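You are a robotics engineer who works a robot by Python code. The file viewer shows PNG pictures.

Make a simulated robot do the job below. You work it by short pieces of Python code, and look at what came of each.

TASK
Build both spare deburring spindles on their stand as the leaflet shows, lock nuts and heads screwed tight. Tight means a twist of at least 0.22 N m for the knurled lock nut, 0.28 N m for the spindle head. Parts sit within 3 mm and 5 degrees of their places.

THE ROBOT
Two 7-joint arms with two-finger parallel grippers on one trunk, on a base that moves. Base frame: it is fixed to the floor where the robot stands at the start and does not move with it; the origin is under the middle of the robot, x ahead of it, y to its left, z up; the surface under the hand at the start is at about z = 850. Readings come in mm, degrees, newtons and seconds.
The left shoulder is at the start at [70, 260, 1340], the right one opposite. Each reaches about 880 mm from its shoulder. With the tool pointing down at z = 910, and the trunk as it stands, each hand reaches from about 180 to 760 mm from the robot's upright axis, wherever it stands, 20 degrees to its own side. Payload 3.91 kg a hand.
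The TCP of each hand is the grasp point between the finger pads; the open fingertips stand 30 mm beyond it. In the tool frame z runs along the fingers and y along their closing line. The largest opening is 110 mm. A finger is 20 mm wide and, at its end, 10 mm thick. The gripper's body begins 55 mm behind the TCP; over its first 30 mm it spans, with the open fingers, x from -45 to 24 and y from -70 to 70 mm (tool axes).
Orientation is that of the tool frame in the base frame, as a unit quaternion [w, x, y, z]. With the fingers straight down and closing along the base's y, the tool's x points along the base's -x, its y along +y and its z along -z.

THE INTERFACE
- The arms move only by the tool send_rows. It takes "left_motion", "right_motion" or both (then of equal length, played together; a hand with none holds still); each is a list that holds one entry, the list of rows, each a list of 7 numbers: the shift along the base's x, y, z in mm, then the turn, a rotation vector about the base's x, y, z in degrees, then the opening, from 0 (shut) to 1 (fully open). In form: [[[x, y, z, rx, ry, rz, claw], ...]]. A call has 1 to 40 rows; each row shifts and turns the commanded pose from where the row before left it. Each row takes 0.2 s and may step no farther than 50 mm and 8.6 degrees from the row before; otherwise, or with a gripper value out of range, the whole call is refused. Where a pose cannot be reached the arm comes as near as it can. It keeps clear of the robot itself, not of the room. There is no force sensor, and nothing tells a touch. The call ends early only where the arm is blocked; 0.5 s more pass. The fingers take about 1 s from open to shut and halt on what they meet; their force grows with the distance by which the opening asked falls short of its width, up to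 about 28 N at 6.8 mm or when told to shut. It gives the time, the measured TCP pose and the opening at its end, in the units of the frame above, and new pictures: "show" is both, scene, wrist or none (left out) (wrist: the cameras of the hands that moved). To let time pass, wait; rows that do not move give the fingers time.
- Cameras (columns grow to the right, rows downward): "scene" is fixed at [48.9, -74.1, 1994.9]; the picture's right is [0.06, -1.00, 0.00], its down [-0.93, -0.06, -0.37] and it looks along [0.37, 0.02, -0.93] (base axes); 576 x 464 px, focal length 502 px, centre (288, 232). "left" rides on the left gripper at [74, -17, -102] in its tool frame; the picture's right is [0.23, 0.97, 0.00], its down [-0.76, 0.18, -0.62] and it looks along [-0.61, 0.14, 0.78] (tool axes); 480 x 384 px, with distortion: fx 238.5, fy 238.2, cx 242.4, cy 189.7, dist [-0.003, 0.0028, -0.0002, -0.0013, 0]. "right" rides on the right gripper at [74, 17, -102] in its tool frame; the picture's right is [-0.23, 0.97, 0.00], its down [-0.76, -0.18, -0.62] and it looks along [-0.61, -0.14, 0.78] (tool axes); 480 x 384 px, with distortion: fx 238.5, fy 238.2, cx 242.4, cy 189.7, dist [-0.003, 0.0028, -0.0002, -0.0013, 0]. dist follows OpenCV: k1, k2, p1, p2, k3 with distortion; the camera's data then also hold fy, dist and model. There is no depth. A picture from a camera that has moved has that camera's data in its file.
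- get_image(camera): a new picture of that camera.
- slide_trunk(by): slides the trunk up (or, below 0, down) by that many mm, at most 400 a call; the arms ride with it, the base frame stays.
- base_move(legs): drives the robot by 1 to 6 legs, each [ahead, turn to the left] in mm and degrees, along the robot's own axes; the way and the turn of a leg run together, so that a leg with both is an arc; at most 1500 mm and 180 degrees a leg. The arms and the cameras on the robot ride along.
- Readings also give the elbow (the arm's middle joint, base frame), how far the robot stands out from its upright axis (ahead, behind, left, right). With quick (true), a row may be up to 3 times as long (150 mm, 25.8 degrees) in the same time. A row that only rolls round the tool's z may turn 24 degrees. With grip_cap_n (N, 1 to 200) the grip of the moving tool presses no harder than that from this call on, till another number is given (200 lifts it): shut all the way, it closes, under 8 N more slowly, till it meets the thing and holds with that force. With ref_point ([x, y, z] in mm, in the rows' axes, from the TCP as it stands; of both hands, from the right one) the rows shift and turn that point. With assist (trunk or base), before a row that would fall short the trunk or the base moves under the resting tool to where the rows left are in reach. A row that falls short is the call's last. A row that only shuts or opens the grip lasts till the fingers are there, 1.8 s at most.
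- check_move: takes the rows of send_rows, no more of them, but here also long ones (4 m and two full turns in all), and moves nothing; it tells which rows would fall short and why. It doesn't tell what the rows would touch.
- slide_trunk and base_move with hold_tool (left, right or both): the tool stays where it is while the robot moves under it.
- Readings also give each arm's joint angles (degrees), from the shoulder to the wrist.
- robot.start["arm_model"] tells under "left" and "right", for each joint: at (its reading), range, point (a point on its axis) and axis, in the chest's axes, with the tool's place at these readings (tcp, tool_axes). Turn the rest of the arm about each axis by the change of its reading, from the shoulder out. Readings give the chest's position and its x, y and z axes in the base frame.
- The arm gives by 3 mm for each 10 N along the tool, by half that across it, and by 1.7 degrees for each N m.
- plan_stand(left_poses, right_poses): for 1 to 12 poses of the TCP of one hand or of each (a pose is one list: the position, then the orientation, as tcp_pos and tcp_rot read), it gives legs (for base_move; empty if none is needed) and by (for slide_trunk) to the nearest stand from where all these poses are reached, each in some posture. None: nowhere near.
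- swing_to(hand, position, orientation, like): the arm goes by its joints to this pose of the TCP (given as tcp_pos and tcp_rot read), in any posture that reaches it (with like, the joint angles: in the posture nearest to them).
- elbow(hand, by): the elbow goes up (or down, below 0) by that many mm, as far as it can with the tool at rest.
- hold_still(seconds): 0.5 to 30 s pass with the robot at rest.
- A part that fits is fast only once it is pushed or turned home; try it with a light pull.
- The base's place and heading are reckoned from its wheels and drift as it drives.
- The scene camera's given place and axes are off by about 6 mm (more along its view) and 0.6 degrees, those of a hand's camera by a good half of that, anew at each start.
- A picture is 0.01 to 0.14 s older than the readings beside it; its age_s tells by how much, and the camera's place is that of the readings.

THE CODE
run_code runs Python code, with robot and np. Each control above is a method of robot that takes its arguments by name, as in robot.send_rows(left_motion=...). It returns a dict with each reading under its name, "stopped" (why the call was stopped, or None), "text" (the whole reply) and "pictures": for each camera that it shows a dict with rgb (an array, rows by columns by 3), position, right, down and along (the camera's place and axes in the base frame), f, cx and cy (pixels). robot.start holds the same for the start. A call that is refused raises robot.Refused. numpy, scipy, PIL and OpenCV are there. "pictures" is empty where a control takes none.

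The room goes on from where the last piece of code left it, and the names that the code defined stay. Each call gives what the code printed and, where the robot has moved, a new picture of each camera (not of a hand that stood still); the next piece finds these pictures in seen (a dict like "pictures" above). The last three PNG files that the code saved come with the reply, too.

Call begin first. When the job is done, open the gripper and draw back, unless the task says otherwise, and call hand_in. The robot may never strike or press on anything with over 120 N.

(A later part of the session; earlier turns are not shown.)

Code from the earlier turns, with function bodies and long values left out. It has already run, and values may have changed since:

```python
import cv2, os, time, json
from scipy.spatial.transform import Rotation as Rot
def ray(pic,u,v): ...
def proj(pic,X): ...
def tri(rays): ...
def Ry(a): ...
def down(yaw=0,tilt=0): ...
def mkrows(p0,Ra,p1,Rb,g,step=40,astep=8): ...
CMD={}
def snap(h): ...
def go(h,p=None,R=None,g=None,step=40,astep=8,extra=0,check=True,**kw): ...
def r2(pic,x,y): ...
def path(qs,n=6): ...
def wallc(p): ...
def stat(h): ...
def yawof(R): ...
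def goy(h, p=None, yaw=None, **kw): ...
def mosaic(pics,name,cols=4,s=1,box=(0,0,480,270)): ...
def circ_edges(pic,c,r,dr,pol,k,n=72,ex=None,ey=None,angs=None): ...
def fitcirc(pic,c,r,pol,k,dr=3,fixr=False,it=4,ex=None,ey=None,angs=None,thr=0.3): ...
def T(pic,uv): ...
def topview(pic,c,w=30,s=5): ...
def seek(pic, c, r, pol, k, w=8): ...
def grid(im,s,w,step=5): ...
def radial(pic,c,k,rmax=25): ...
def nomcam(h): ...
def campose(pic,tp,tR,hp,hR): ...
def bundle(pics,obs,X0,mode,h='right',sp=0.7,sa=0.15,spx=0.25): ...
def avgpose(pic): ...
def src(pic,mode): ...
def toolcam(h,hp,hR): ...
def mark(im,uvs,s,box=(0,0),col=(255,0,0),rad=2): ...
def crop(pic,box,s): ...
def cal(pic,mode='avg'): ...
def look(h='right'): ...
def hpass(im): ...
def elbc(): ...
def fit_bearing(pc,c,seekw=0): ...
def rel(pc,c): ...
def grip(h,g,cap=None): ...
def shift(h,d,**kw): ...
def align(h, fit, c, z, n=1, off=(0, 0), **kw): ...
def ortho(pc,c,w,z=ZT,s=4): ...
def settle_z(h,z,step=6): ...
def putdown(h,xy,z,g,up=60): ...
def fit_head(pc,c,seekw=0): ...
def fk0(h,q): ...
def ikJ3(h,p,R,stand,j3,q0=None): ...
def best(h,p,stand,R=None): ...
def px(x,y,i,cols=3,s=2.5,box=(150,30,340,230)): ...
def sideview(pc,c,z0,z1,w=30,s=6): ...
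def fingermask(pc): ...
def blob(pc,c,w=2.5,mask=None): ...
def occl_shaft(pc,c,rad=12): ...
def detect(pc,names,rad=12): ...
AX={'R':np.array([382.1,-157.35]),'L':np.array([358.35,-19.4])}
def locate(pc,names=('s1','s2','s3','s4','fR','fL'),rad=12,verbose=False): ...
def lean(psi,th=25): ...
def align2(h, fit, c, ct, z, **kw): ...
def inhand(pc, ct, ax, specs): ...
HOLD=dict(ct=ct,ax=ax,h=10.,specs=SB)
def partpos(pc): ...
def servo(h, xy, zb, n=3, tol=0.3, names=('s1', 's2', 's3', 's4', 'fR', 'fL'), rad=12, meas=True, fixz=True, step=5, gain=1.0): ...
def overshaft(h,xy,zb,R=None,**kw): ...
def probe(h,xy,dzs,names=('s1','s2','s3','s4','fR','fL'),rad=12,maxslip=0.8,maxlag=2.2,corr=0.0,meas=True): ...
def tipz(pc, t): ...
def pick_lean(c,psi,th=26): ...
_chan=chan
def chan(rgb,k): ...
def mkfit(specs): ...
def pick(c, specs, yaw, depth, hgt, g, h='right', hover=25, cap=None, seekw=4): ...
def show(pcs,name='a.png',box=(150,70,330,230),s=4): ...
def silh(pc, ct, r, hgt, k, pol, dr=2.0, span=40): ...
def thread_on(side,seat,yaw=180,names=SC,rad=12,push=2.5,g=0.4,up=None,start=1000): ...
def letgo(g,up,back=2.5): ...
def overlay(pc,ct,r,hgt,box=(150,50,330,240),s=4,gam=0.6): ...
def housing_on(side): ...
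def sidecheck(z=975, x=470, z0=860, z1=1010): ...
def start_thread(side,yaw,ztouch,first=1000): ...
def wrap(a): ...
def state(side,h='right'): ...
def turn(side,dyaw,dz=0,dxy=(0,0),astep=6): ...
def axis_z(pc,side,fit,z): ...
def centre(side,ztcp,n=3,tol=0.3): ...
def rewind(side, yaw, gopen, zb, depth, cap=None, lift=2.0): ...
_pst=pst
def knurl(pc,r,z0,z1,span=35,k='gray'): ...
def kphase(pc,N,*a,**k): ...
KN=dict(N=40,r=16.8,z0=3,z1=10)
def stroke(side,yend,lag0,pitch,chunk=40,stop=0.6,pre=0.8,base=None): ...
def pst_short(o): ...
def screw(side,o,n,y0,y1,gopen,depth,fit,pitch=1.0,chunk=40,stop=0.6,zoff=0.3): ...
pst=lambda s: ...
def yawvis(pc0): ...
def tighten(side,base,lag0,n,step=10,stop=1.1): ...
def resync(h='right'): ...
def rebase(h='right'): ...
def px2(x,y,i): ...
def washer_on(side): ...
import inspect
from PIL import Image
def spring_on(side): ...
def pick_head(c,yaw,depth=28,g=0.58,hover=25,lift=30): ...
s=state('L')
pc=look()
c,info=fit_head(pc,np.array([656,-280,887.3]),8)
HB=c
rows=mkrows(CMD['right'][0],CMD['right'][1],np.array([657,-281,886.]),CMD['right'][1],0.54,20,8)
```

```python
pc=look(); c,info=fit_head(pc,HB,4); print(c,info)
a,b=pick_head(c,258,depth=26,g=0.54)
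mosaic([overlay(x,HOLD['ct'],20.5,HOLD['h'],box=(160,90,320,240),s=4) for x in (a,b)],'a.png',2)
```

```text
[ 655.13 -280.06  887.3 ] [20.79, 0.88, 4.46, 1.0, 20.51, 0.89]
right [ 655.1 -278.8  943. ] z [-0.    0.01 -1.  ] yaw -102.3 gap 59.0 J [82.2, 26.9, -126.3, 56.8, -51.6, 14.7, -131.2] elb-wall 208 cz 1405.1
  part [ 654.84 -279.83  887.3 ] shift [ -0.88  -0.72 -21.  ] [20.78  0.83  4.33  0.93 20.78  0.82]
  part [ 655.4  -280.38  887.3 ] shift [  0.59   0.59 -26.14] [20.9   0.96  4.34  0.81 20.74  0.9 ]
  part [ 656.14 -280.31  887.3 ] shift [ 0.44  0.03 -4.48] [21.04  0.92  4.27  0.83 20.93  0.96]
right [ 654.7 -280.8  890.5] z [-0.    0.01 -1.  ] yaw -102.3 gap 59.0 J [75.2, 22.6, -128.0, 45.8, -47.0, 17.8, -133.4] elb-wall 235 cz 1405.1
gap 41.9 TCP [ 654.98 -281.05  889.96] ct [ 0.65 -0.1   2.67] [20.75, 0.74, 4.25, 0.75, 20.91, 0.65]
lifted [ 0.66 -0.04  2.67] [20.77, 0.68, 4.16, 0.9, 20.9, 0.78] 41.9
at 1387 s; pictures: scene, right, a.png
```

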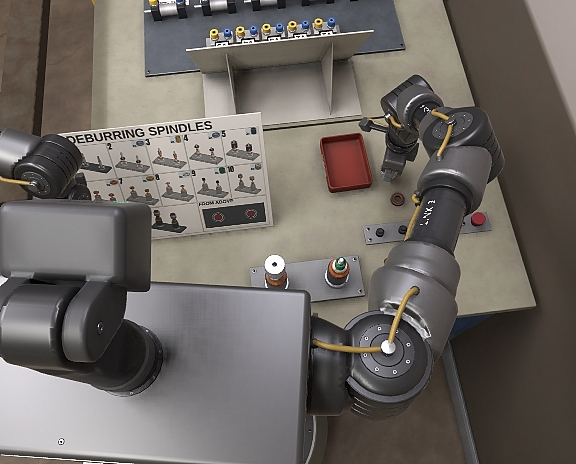

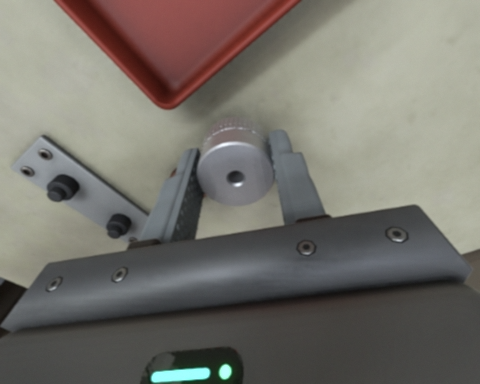

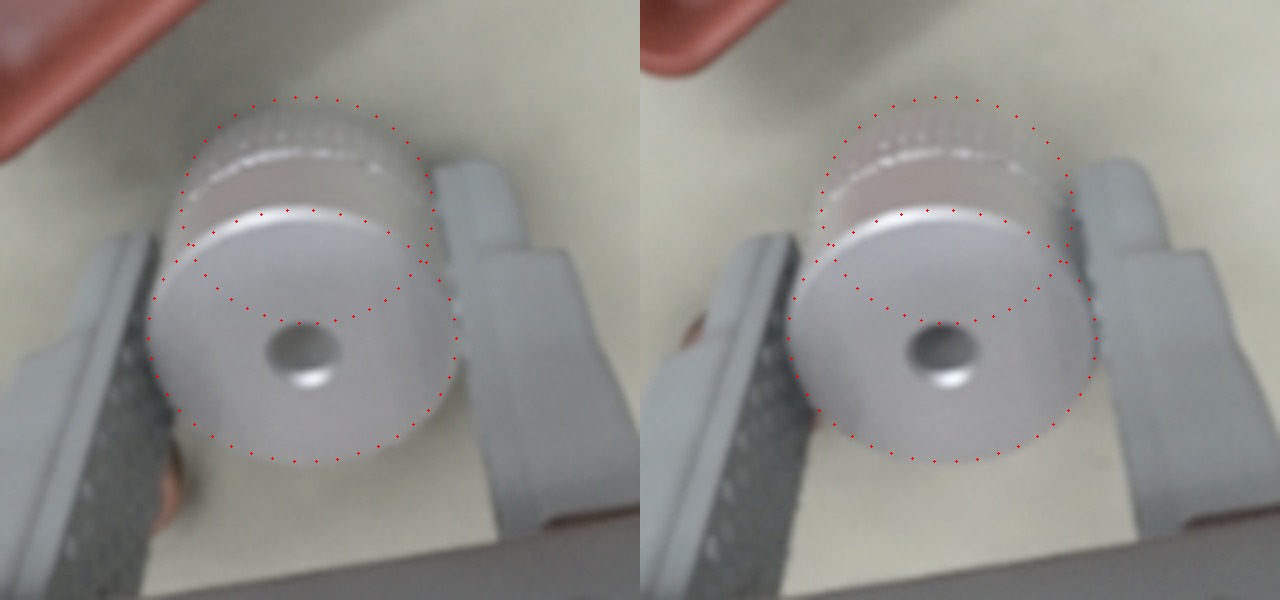

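```python
HOLD['ct']=np.array([0.0,-0.15,2.67])
goy('right',[640,-275,1000],258); goy('right',[500,-200,1058],200); stat('right')
goy('right',np.r_[AX['R'],1058],180); stat('right')
a,b=start_thread('R',335,995,first=1000); s=state('R'); _pst(s); show([a,b],box=(120,40,360,250),s=3)
```

```text
right [ 499.4 -198.7 1055. ] z [ 0.01 -0.   -1.  ] yaw -160.0 gap 41.9 J [88.3, 42.0, -109.0, 113.8, -71.9, -9.8, -40.1] elb-wall 135 cz 1416.2
right [ 380.5 -156.9 1056.5] z [ 0.01 -0.   -1.  ] yaw 179.9 gap 41.9 J [90.1, 35.1, -117.9, 139.1, -71.2, -21.2, 10.0] elb-wall 166 cz 1415.2
right [ 381.  -157.9 1048. ] z [-0.01  0.01 -1.  ] yaw -25.1 gap 41.9 J [87.5, 36.3, -117.2, 136.8, -70.5, -21.7, -148.7] elb-wall 160 cz 1418.7
  bottom z 1008.5 err [-0.8   0.33] lm 1  lag [-0.72  0.44 -1.47]
  bottom z 1000.1 err [0.19 0.31] lm 1  lag [-0.29  0.66 -1.42]
  bottom z 999.8 err [0.4  0.33] lm 1  lag [-0.08  0.68 -0.63]
  bottom z 998.1 err [-0.09 -0.13] lm 1  lag [-0.29  0.44 -1.56]
  bottom z 996.8 err [-0.67 -0.19] lm 1 slip [0. 0. 0.] lag 0.2 gap 41.9 
  bottom z 995.4 err [-0.53  0.55] lm 1 slip [0. 0. 0.] lag 0.3 gap 41.9 
  bottom z 993.9 err [0.21 0.48] lm 1 slip [0. 0. 0.] lag 0.4 gap 41.9 
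  bottom z 992.6 err [0.22 0.4 ] lm 1 slip [0. 0. 0.] lag 0.5 gap 41.9 
  bottom z 991.0 err [0.37 0.11] lm 1 slip [0. 0. 0.] lag 0.5 gap 41.9 
  bottom z 988.9 err [-0.23  0.03] lm 1 slip [0. 0. 0.] lag -0.1 gap 42.0 
  bottom z 989.0 err [-0.14 -0.01] lm 1 slip [0. 0. 0.] lag 1.4 gap 41.9 
  bottom z 988.9 err [-0.18 -0.01] lm 1 slip [0. 0. 0.] lag 2.8 gap 41.9 
  -> contact
  yaw 335 bottom 988.9 err [-0.18 -0.01] lagz 1.3 twist lag -0.14 (-0.07) gap 41.9 dxy [-0.64  0.94] lm 1 J7 -152
at 1404 s; pictures: scene, right, a.png
```

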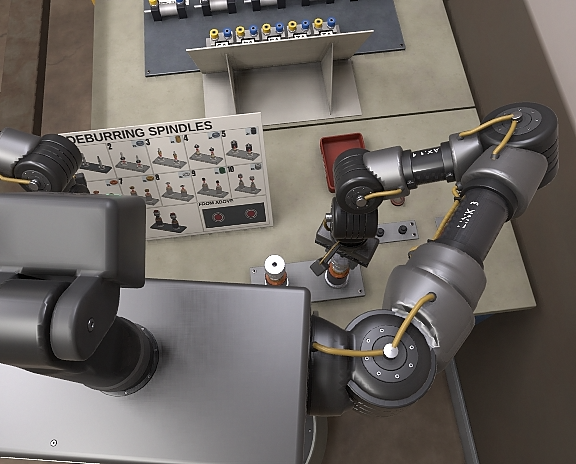

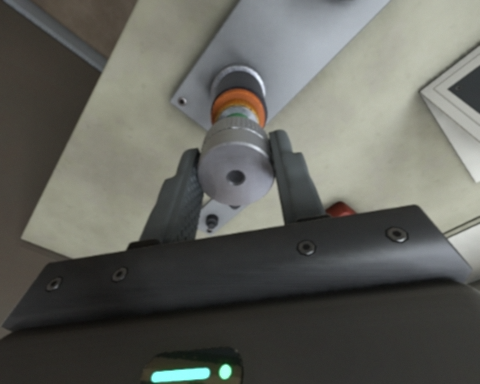

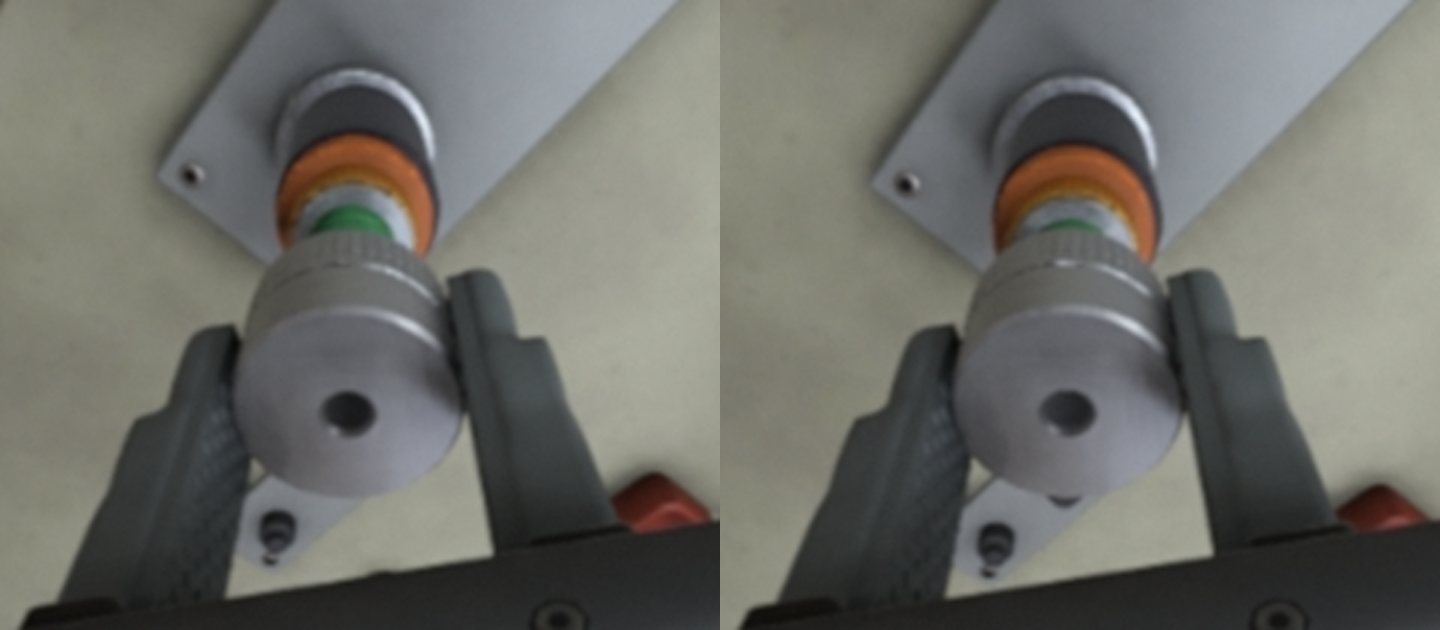

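```python
o=stroke('R',15,-1.4,1.5,chunk=40,stop=0.6,pre=1.6); pst_short(o)
print([float(round(axis_z(s['pc'],'R',fit_head,s['zb']+HOLD['h'])[0],1)) for s in o])
for dz in (1.5,1.5,1.0):
    shift('right',[0,0,dz],check=False); s=state('R'); _pst(s)
shift('right',[0,0,-3.0],check=False); s=state('R'); _pst(s); stat('right')
show([o[0]['pc'],o[-1]['pc']],box=(120,40,360,250),s=3)
```

```text
bottoms [988.9 989.8 989.3 988.6 988.9 988.2 989.  988.1 987.5] twist [ 0.   -0.09  0.16  0.03 -0.07  0.2   0.21  0.09  0.16] base -0.14 lagz [ 1.3  1.8  1.   0.1  0.6 -0.2  1.  -0.1 -0.4] gap [41.9, 41.9, 41.9] yaw 15.0
   knurl [-2.6 -3.5  2.9  2.1  2.4  2.4  2.5  2.8 -3.3]
[1024.7, 1024.2, 1023.8, 1022.9, 1023.4, 1023.8, 1024.7, 1024.0, 1023.0]
  yaw 15 bottom 987.4 err [-0.34 -0.15] lagz -2.0 twist lag -0.03 (0.06) gap 41.9 dxy [-0.79  0.82] lm 2 J7 170
  yaw 15 bottom 987.5 err [-0.26 -0.19] lagz -3.4 twist lag -0.03 (0.06) gap 41.9 dxy [-0.7   0.77] lm 2 J7 170
  !! off by [-1.24  0.22 -4.87] [0.02 0.7  0.06]
  yaw 15 bottom 987.3 err [-0.29 -0.13] lagz -4.6 twist lag -0.01 (0.06) gap 41.9 dxy [-0.73  0.83] lm 2 J7 170
  yaw 15 bottom 987.5 err [-0.34 -0.16] lagz -1.4 twist lag -0.00 (0.06) gap 41.9 dxy [-0.78  0.81] lm 2 J7 170
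right [ 381.1 -158.2 1025.9] z [-0.01  0.   -1.  ] yaw 15.1 gap 41.9 J [87.0, 35.7, -119.3, 134.9, -68.5, -22.4, 169.7] elb-wall 165 cz 1411.0
at 1422 s; pictures: scene, right, a.png
```

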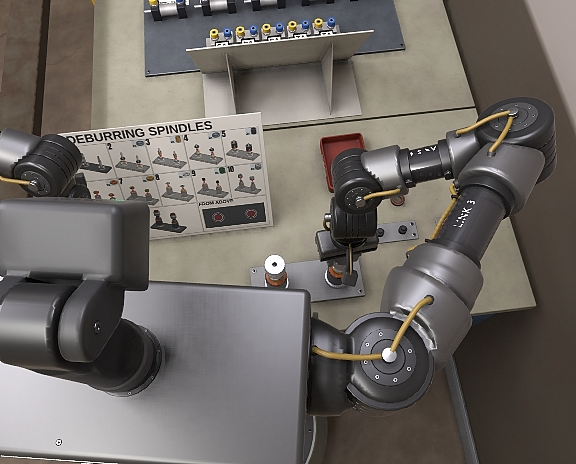

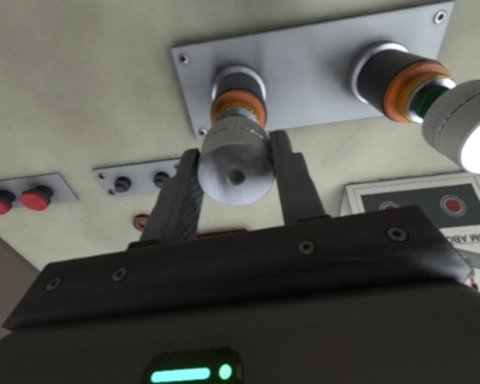

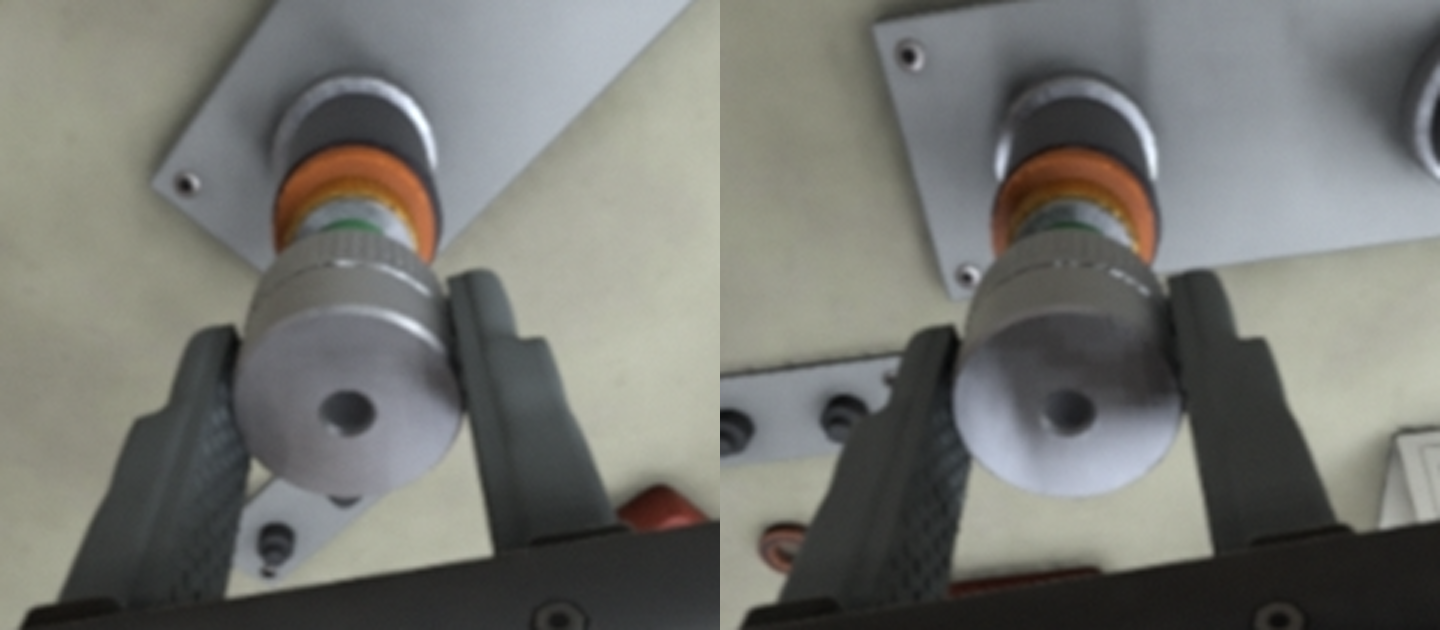

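```python
o=screw('R',o,3,335,20,0.58,28,fit_head,pitch=1.5,chunk=35,stop=0.55,zoff=0.0)
print([float(round(axis_z(s['pc'],'R',fit_head,s['zb']+HOLD['h'])[0],1)) for s in o])
show([o[0]['pc'],o[-1]['pc']],box=(120,40,360,250),s=3)
```

```text
regrip: off [ 0.07 -0.19  0.14] gap 42.4 free lag -1.0
   assumed top 1023.9, by camera 1023.0
   bottoms [987.5 986.9 986.4 986.5 986.9 986.6 986.2 986.  986.  985.8] twist [ 0.    0.    0.27 -0.11  0.1   0.04 -0.2  -0.09 -0.15  0.34] base 0.08 lagz [-1.1 -1.1 -1.  -0.3  0.3 -0.1 -0.4 -0.4 -0.1 -0.2] gap [42.4, 42.4, 42.4] yaw 20.0
   knurl [ 0.  -0.7 -1.9 -2.7 -2.7 -2.5 -2.3 -2.  -2.3 -1.1]
regrip: off [-0.03 -0.55 -0.61] gap 42.0 free lag -1.1
   assumed top 1022.2, by camera 1021.9
   bottoms [985.9 986.  985.9 985.8 986.  985.9 985.3 985.7 984.9 984.4] twist [ 0.    0.13 -0.26 -0.14 -0.2  -0.18 -0.26 -0.24 -0.08 -0.07] base 0.30 lagz [-1.1 -0.5 -0.3 -0.2  0.1 -0.1 -0.6  0.1 -0.8 -0.9] gap [42.0, 42.0, 42.0] yaw 20.0
   knurl [-0.3 -0.8 -2.3 -3.1 -3.3 -2.9 -2.7 -2.6 -2.5 -0.8]
regrip: off [ 0.28 -0.37 -0.73] gap 42.4 free lag -0.5
   assumed top 1021.3, by camera 1021.1
   bottoms [984.9 984.8 984.5 984.1 983.7 983.4 983.1 983.1 982.5 982.2] twist [ 0.    0.07  0.1  -0.02 -0.06  0.19  0.08  0.22 -0.12 -0.03] base 0.32 lagz [-0.6 -0.2 -0.1 -0.1 -0.2 -0.1 -0.   0.2 -0.2 -0.1] gap [42.4, 42.3, 42.3] yaw 20.0
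   knurl [-0.6 -1.2 -2.6 -3.7  3.5  3.7  3.7 -3.7 -3.6 -2.7]
[1021.2, 1019.9, 1019.4, 1020.0, 1019.7, 1020.0, 1020.2, 1020.1, 1019.7, 1019.3]
at 1509 s; pictures: scene, right, a.png
```

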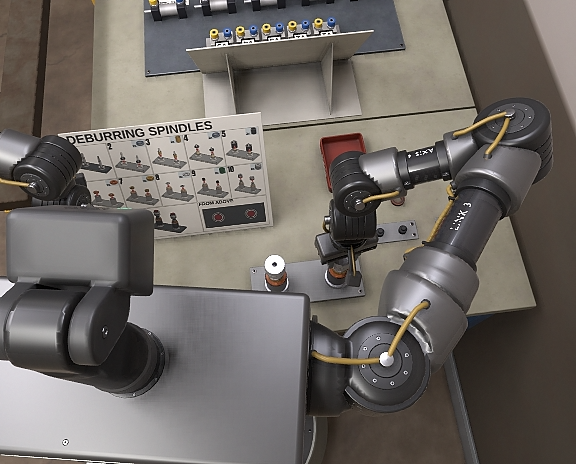

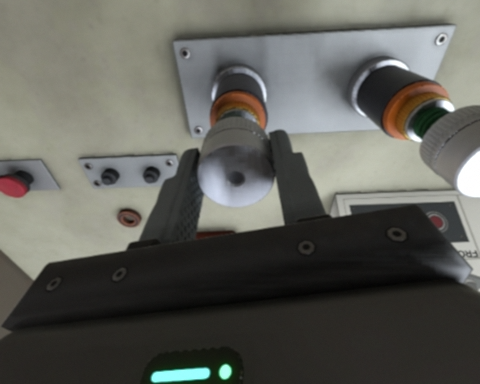

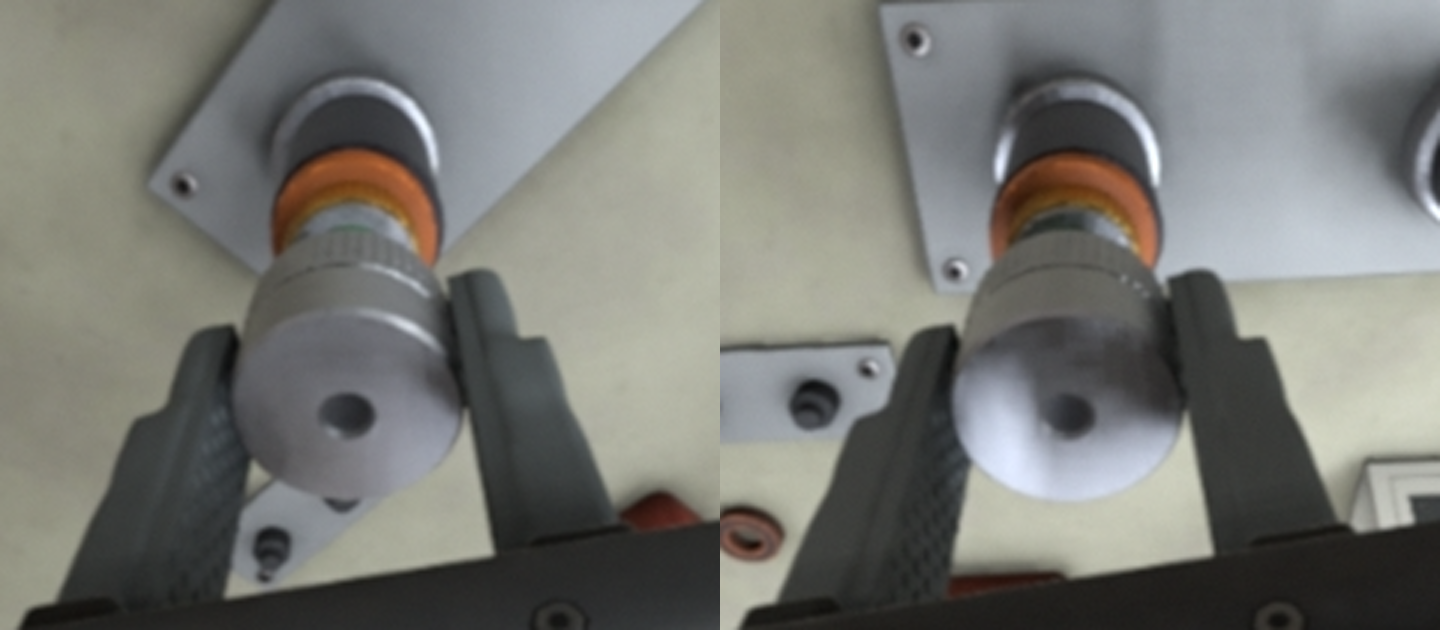

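```python
o=screw('R',o,1,335,20,0.58,28,fit_head,pitch=1.5,chunk=20,stop=0.5,zoff=0.0)
print([float(round(axis_z(s['pc'],'R',fit_head,s['zb']+HOLD['h'])[0],1)) for s in o])
baseR=o[0]['lagy']; lag0R=o[0]['lagz']
```

```text
regrip: off [-0.08 -0.23 -0.55] gap 41.9 free lag 0.1
   assumed top 1019.7, by camera 1019.5
   bottoms [983.2 983.1 983.4 982.8 982.7 982.9 982.6 982.8 982.4 982.5 982.  982.1 982.2] twist [ 0.   -0.17  0.03 -0.01  0.05  0.09 -0.07  0.25  0.17  0.45  0.47  0.44  0.66] base 0.49 lagz [-0.1  0.4  1.   0.5  0.6  1.1  0.8  1.1  0.7  1.   0.5  0.9  1.1] gap [41.9, 41.9, 41.9, 41.9] yaw 95.0
   knurl [-1.9 -2.1 -2.5 -2.9 -3.5  3.5  3.   3.1  3.5 -3.7 -3.4 -3.1 -2.9]
[1019.8, 1018.6, 1019.2, 1019.1, 1018.2, 1018.1, 1018.0, 1018.3, 1018.4, 1019.4, 1019.0, 1019.1, 1019.3]
at 1535 s; pictures: scene, right
```

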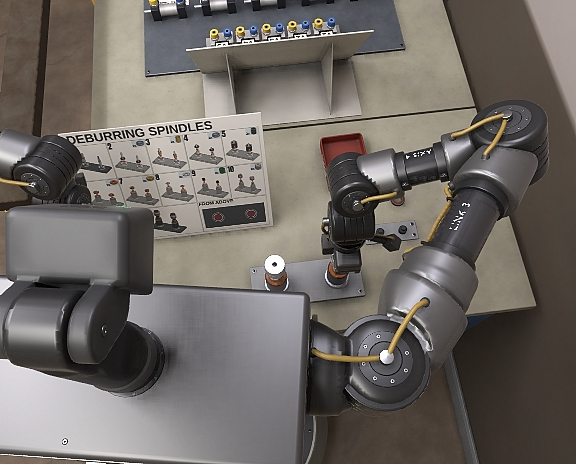

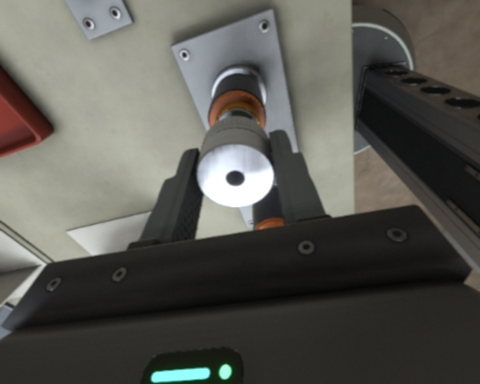

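```python
shift('right',[0,0,0.6],check=False)
ph=kphase(o[-1]['pc'],48,KN['r'],KN['z0'],KN['z1'])[0]
for i in range(14):
    t=tighten('R',baseR,lag0R,1,step=5,stop=1.2)
    if not t: break
    p2=kphase(t[0]['pc'],48,KN['r'],KN['z0'],KN['z1'])[0]; d=(p2-ph+3.75)%7.5-3.75; ph=p2
    if abs(d)>1.5 or t[0]['tw']>1.15: print('slip',d); break
```

```text
yaw 90 twist 0.76 vis 0.94(2) knurl -2.7/1.2 bottom 982.2 lagz 0.6 gap 41.9 [0.05 0.35]
  !! off by [1.89 1.29 0.85] [-0.56  0.11  1.44]
   yaw 85 twist 0.96 vis 1.05(2) knurl -2.5/1.3 bottom 982.5 lagz 1.0 gap 41.9 [0.15 0.26]
   yaw 80 twist 0.98 vis 1.17(2) knurl -2.3/1.2 bottom 982.3 lagz 0.8 gap 41.9 [0.03 0.25]
  !! off by [1.98 1.37 0.77] [-0.64  0.08  1.68]
   yaw 75 twist 1.19 vis 1.28(2) knurl -2.1/0.8 bottom 982.4 lagz 0.8 gap 41.9 [0.07 0.41]
slip 0.2830737958659002
at 1539 s; pictures: scene, right
```

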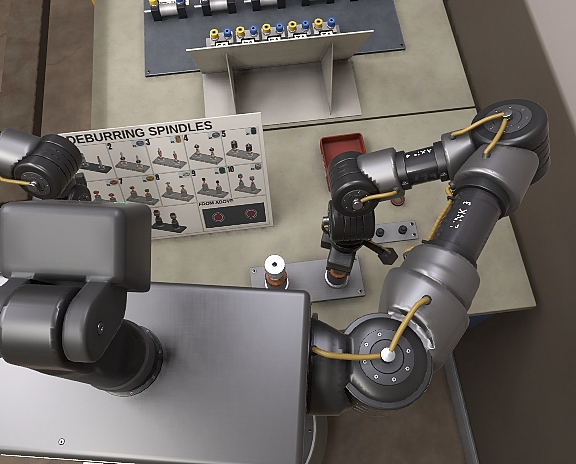

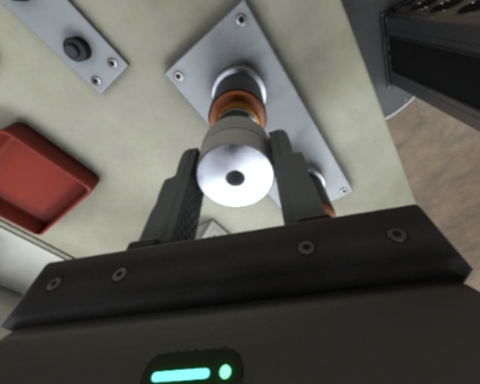

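```python
s=state('R'); _pst(s)
grip('right',0.62); s=state('R'); _pst(s)
shift('right',[0,0,3],check=False); s=state('R'); _pst(s)
print('top',axis_z(s['pc'],'R',fit_head,1018.5))
goy('right',None,180,astep=8.5); s=state('R'); _pst(s); print('top',axis_z(s['pc'],'R',fit_head,1018.5))
resync(); rebase()
goy('right',np.r_[CMD['right'][0][:2],1064],180); stat('right')
goy('right',[470,-200,1064],180); stat('right')
goy('right',[530,-300,1020],180); stat('right'); p1=look()
goy('right',[550,-370,1000],180); stat('right'); p2=look()
show([p1,p2],box=(240,0,480,200),s=3)
```

```text
yaw 75 bottom 982.4 err [0.05 0.35] lagz 0.7 twist lag 1.69 (1.67) gap 41.9 dxy [1.1  0.98] lm 2 J7 110
  yaw 75 bottom 983.2 err [-0.84  0.1 ] lagz 1.5 twist lag 0.43 (0.46) gap 67.9 dxy [0.21 0.71] lm 2 J7 110
  yaw 75 bottom 985.4 err [-0.65  0.2 ] lagz 0.7 twist lag 0.45 (0.46) gap 67.9 dxy [0.4  0.82] lm 2 J7 111
top (np.float64(1019.3829242822609), [20.84, 0.75, 4.86, 1.0, 20.34, 0.96])
  yaw 180 bottom 985.0 err [-1.28 -0.1 ] lagz 0.3 twist lag 0.73 (0.92) gap 67.9 dxy [-0.12  0.32] lm 3 J7 7
top (np.float64(1017.7380635004663), [20.87, 0.78, 4.29, 0.83, 21.18, 0.78])
resync 0.8451883996218612
rebase [0.3  0.37 0.47]
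right [ 380.5 -157.3 1062.3] z [ 0.01 -0.   -1.  ] yaw 179.8 gap 67.9 J [94.8, 35.0, -119.3, 141.5, -69.9, -18.4, 11.9] elb-wall 169 cz 1402.4
right [ 470.  -201.  1061.7] z [ 0.01 -0.   -1.  ] yaw 179.8 gap 67.9 J [95.2, 42.6, -117.4, 121.9, -67.4, -9.4, -13.9] elb-wall 133 cz 1407.8
right [ 530.4 -298.4 1018.6] z [ 0.01 -0.   -1.  ] yaw 179.8 gap 67.9 J [92.8, 49.2, -121.7, 100.8, -60.4, -3.9, -40.3] elb-wall 103 cz 1404.3
right [ 550.2 -369.9  999.6] z [ 0.01 -0.   -1.  ] yaw 179.8 gap 67.9 J [90.7, 52.0, -123.0, 87.7, -57.3, 1.4, -54.4] elb-wall 94 cz 1404.3
at 1548 s; pictures: scene, right, a.png
```

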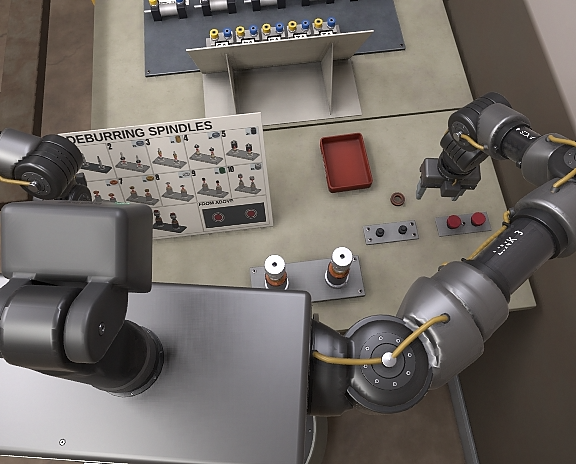

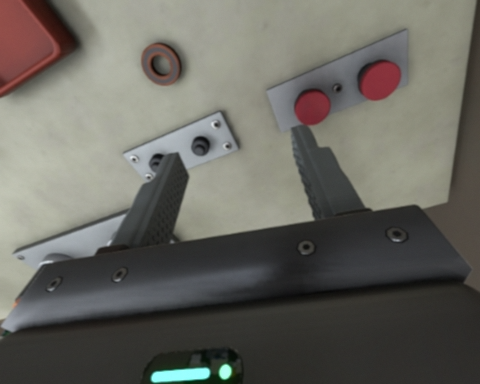

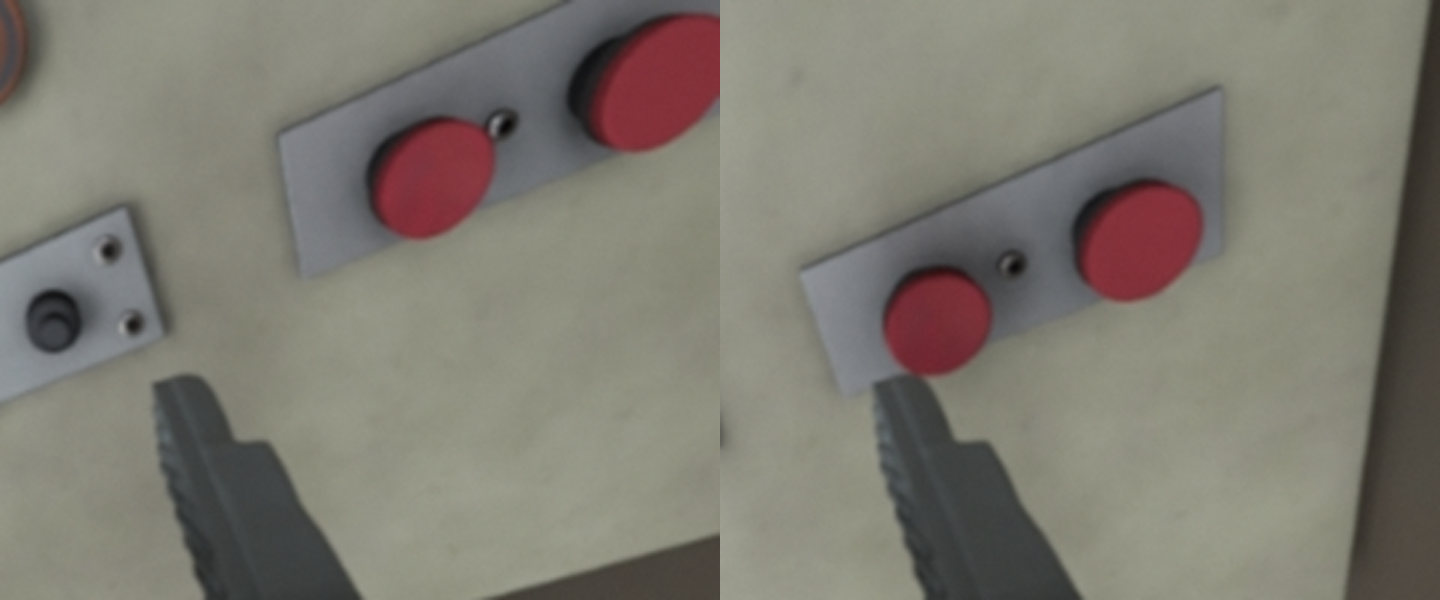

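```python
goy('right',[560,-430,985],180,g=0.8); stat('right'); p3=look()
goy('right',[600,-430,960],180); stat('right'); p4=look()
def redblobs(pc):
    im=pc['rgb'].astype(int); m=((im[...,0]-im[...,1]>55)&(im[...,2]>im[...,1]-3)).astype(np.uint8)
    n,lab,st,cen=cv2.connectedComponentsWithStats(m); return [(cen[i].round(1),st[i,4]) for i in range(1,n) if st[i,4]>300]
for p in (p1,p2,p3,p4): print(redblobs(p))
show([p3,p4],box=(120,0,480,260),s=2)
```

```text
right [ 558.8 -431.1  984.2] z [ 0.01 -0.   -1.  ] yaw 179.8 gap 87.8 J [86.7, 52.7, -123.9, 74.7, -53.7, 6.9, -65.5] elb-wall 91 cz 1415.2
right [ 597.7 -430.8  959.9] z [ 0.01 -0.   -1.  ] yaw 179.7 gap 87.8 J [82.0, 44.3, -124.1, 59.3, -51.6, 13.6, -68.8] elb-wall 126 cz 1414.4
[(array([460. ,  27.6]), np.int32(1328)), (array([384.6,  59.1]), np.int32(1080))]
[(array([380.1,  80.4]), np.int32(1089)), (array([312. , 107.5]), np.int32(831))]
[(array([312.7, 110.2]), np.int32(801)), (array([249.9, 137. ]), np.int32(775))]
[(array([260.9, 185.6]), np.int32(609))]
at 1550 s; pictures: scene, right, a.png
```

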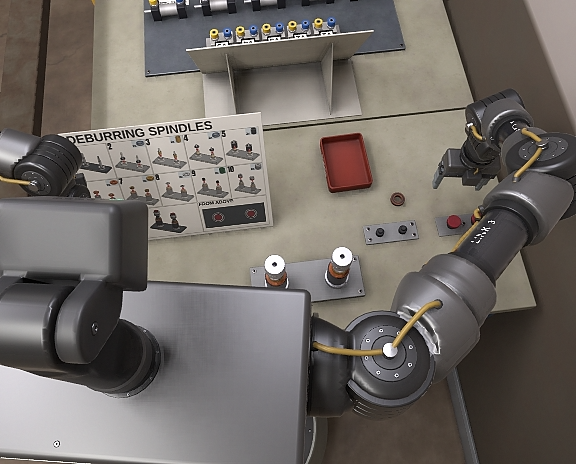

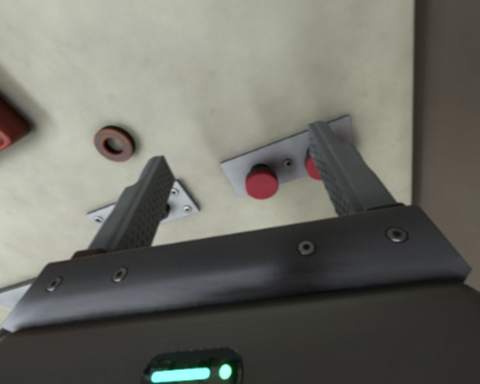

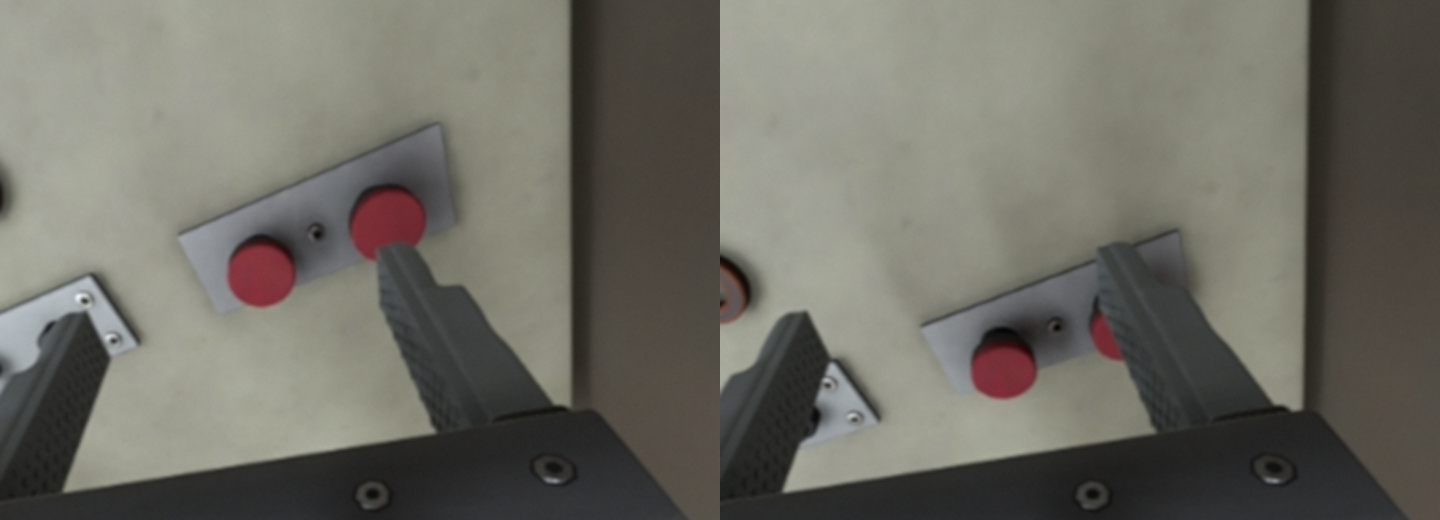

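```python
D1,r1=tri([ray(p1,384.6,59.1),ray(p2,312,107.5),ray(p3,249.9,137),ray(p4,260.9,185.6)]); print(D1,r1)
D2,r2=tri([ray(p1,460,27.6),ray(p2,380.1,80.4),ray(p3,312.7,110.2)]); print(D2,r2)
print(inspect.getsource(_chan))
go('right',[585,-425,940],Ry(15)@down(180)); stat('right')
go('right',[580,-425,915],Ry(32)@down(180)); stat('right'); p5=look()
go('right',[590,-430,960],down(180))
mosaic([sideview(p5,D1,845,905,35,9),sideview(p5,D2,845,905,35,9)],'a.png',2); show([p5],'b.png',box=(150,80,400,260),s=4); print(p5['position'])
```

```text
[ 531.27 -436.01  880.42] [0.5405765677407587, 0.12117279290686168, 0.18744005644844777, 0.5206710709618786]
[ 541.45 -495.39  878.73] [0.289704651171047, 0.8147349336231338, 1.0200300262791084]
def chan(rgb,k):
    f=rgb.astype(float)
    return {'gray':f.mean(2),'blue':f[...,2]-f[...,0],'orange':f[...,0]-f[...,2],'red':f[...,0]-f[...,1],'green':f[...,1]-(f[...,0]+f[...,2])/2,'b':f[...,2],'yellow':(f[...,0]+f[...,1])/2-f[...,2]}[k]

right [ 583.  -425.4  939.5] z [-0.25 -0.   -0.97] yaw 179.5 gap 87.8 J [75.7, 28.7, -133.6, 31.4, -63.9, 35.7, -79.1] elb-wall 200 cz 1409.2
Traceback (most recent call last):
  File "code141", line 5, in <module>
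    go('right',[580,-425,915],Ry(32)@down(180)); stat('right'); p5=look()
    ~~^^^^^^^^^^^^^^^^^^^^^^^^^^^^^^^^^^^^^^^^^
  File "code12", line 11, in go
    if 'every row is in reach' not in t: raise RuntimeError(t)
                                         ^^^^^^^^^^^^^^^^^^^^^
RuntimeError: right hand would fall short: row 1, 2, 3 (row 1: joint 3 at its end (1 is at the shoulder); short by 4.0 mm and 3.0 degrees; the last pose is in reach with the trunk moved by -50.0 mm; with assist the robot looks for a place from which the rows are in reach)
at 1551 s; pictures: scene, right
```

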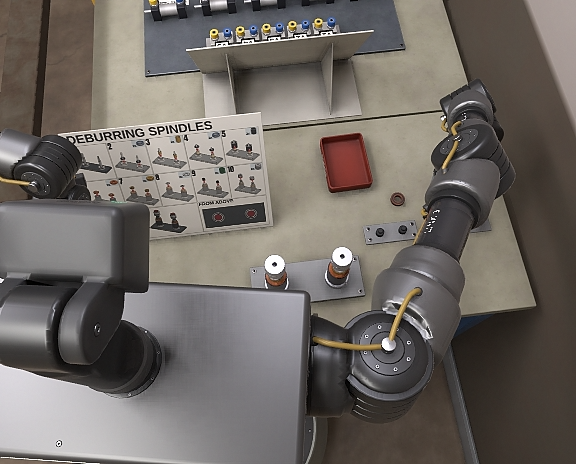

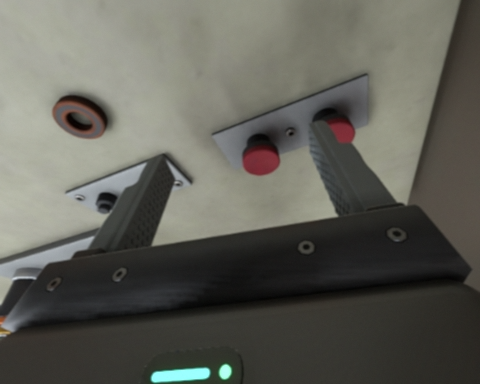

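```python
p5=look()
go('right',[560,-410,965],down(180)); stat('right')
goy('right',[530,-400,960],250); stat('right')
Rl=Rot.from_rotvec(np.radians(32)*np.array([-np.sin(np.radians(70)),np.cos(np.radians(70)),0])).as_matrix()@down(250); print(Rl[:,2])
go('right',[540,-385,925],Rl); stat('right'); p6=look()
go('right',[530,-400,960],down(250))
mosaic([sideview(p5,D1,845,905,35,9),sideview(p6,D1,845,905,35,9)],'a.png',2); show([p6],'b.png',box=(150,80,400,260),s=4); print(p6['position'])
```

```text
right [ 558.2 -410.8  964.1] z [ 0.01 -0.   -1.  ] yaw 179.8 gap 87.8 J [78.1, 53.3, -109.7, 74.5, -59.3, 0.4, -67.8] elb-wall 92 cz 1409.2
right [ 531.5 -400.5  959. ] z [ 0.01  0.01 -1.  ] yaw -110.4 gap 87.8 J [83.0, 54.8, -120.5, 83.0, -53.0, 0.4, -131.0] elb-wall 87 cz 1409.7
[-0.18 -0.5  -0.85]
right [ 540.1 -384.2  922.8] z [-0.17 -0.49 -0.85] yaw -110.7 gap 87.8 J [77.0, 30.2, -126.4, 67.0, -73.8, -10.4, -116.4] elb-wall 192 cz 1405.6
[ 598.08 -284.27  971.68]
at 1558 s; pictures: scene, right, a.png, b.png
```

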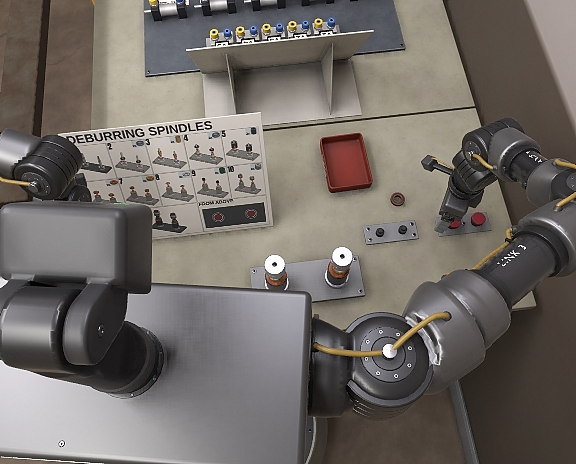

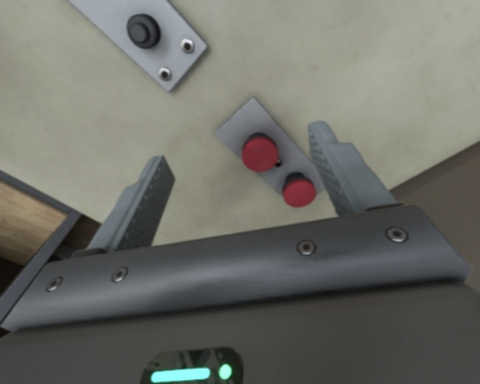

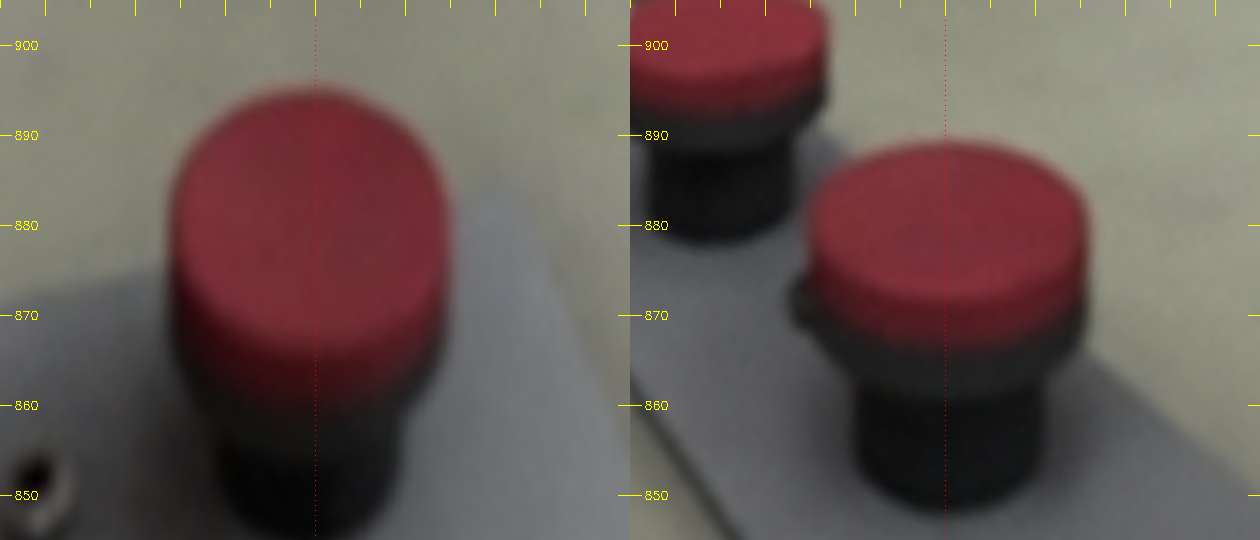

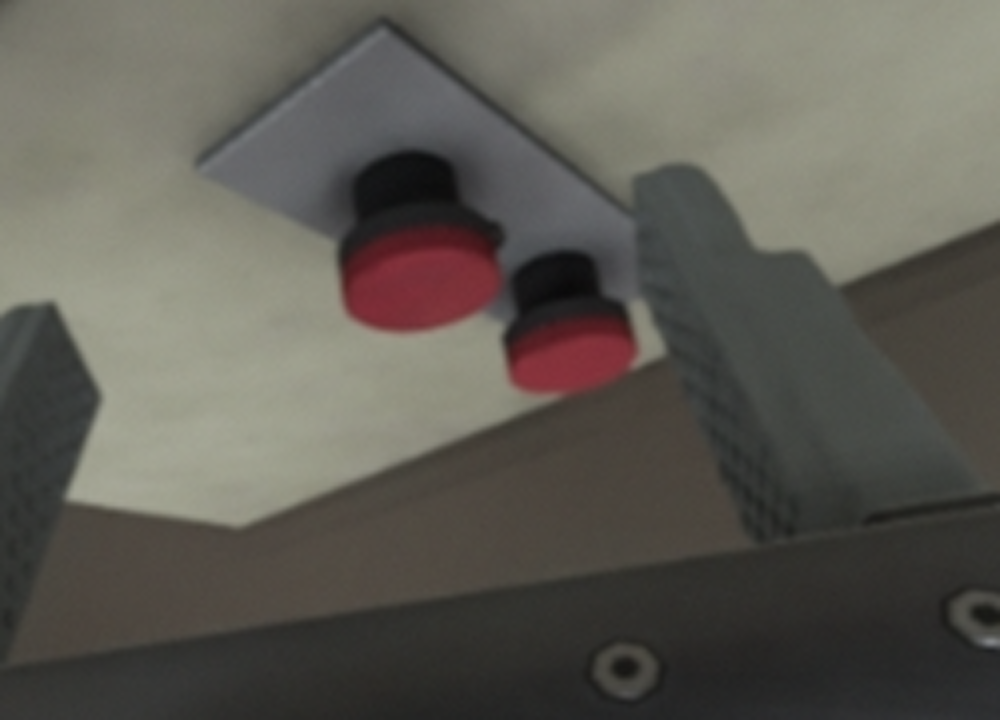

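```python
SD=[(15.3,-1,'red',1.5)]; fit_d=mkfit(SD); p7=look()
DD=[]
for D in (D1,D2):
    rs=[]
    for p in (p2,p3,p5,p6,p7):
        try:
            c,info=fit_d(p,np.r_[D[:2],880.7],2); print(c,info)
            if info[1]>0.6: rs.append(ray(p,*proj(p,c)[0]))
        except Exception as e: print('x',e)
    X,r=tri(rs); print('->',X,np.round(r,2)); DD.append(X)
```

```text
[ 530.79 -435.94  880.7 ] [16.23  0.89]
[ 530.8  -435.72  880.7 ] [16.03  0.88]
[ 529.99 -436.49  880.7 ] [15.54  0.79]
[ 530.74 -436.76  880.7 ] [15.78  0.64]
[ 531.33 -436.18  880.7 ] [16.32  0.68]
-> [ 531.12 -435.99  881.31] [0.19 0.22 0.64 0.14 0.36]
[ 540.9  -494.83  880.7 ] [16.56  0.69]
[ 541.21 -494.63  880.7 ] [16.11  0.64]
[ 540.25 -491.35  880.7 ] [19.71  0.29]
[ 540.73 -496.06  880.7 ] [15.64  0.49]
[ 541.52 -493.99  880.7 ] [16.66  0.51]
-> [ 541.18 -494.61  881.01] [0.16 0.16]
at 1558 s; pictures: none, as the robot has not moved
```

```python
SD=[(15.8,-1,'red',1.5)]; fit_d=mkfit(SD)
def pick_disc(c,yaw,depth=8,g=0.46):
    h='right'; c=np.r_[c[:2],880.8]; zt=c[2]+30
    goy(h,[c[0],c[1],zt+25],yaw,g=g); stat(h)
    c=align(h,lambda pc,c:fit_d(pc,c,3),c,zt+5,step=12)
    f0=lambda pc,c:fit_d(pc,c,0)
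    c=align(h,f0,c,zt-depth+2.5,step=6)
    c=align(h,f0,c,zt-depth,step=3); c=align(h,f0,c,zt-depth,step=3); stat(h)
    p0=look(h); lag0=p0['P'][2]-CMD[h][0][2]
    gp=grip(h,0,200); pc=look(h); c,info=f0(pc,c); ct=rel(pc,c); print('gap',gp,'TCP',pc['P'],'ct',ct,info)
    for dz in (2,3,5,8,12):
        shift(h,[0,0,dz],step=4); pc2=look(h); c2,info=f0(pc2,pc2['P']+pc2['R']@ct); lag=pc2['P'][2]-CMD[h][0][2]-lag0
        print('  z %.1f lag %.1f'%(pc2['P'][2],lag),rel(pc2,c2),info,pc2['gap'])
        if lag<-4: break
    HOLD.update(ct=rel(pc2,c2),ax=np.array([0,0,-1.]),h=10.0,specs=SD); return pc,pc2
a,b=pick_disc(DD[0],250)
mosaic([overlay(x,HOLD['ct'],15.5,10,box=(170,90,310,220),s=5) for x in (a,b)],'a.png',2)
```

```text
right [ 530.3 -434.6  933.6] z [ 0.01  0.01 -1.  ] yaw -110.2 gap 50.8 J [78.4, 55.1, -118.5, 74.9, -50.9, 3.1, -138.1] elb-wall 83 cz 1406.4
  part [ 530.2  -436.51  880.8 ] shift [ -0.89  -1.53 -18.04] [16.15  0.81]
  part [ 531.27 -436.88  880.8 ] shift [ -0.27   1.69 -11.7 ] [16.23  0.74]
  part [ 531.07 -435.67  880.8 ] shift [ 0.6   0.14 -2.11] [16.34  0.74]
  part [ 530.42 -437.08  880.8 ] shift [-0.   -0.69 -0.34] [16.09  0.75]
right [ 529.7 -436.8  902.8] z [ 0.01  0.01 -1.  ] yaw -110.2 gap 50.8 J [74.1, 52.8, -118.6, 70.1, -47.2, 4.1, -139.2] elb-wall 96 cz 1406.4
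gap 30.5 TCP [ 531.46 -438.06  903.62] ct [ 0.43  0.19 22.82] [16.38  0.64]
  z 905.4 lag 0.8 [ 0.58  0.27 22.83] [16.52  0.75] 30.5
  z 908.5 lag 0.9 [ 0.54  0.21 22.83] [16.42  0.81] 30.5
  z 913.4 lag 0.8 [ 0.41  0.04 22.82] [16.2   0.64] 30.5
  z 920.8 lag 0.2 [ 0.66  0.25 22.83] [16.48  0.74] 30.5
  z 932.9 lag 0.3 [ 0.74  0.15 22.83] [16.46  0.69] 30.5
at 1566 s; pictures: scene, right, a.png
```

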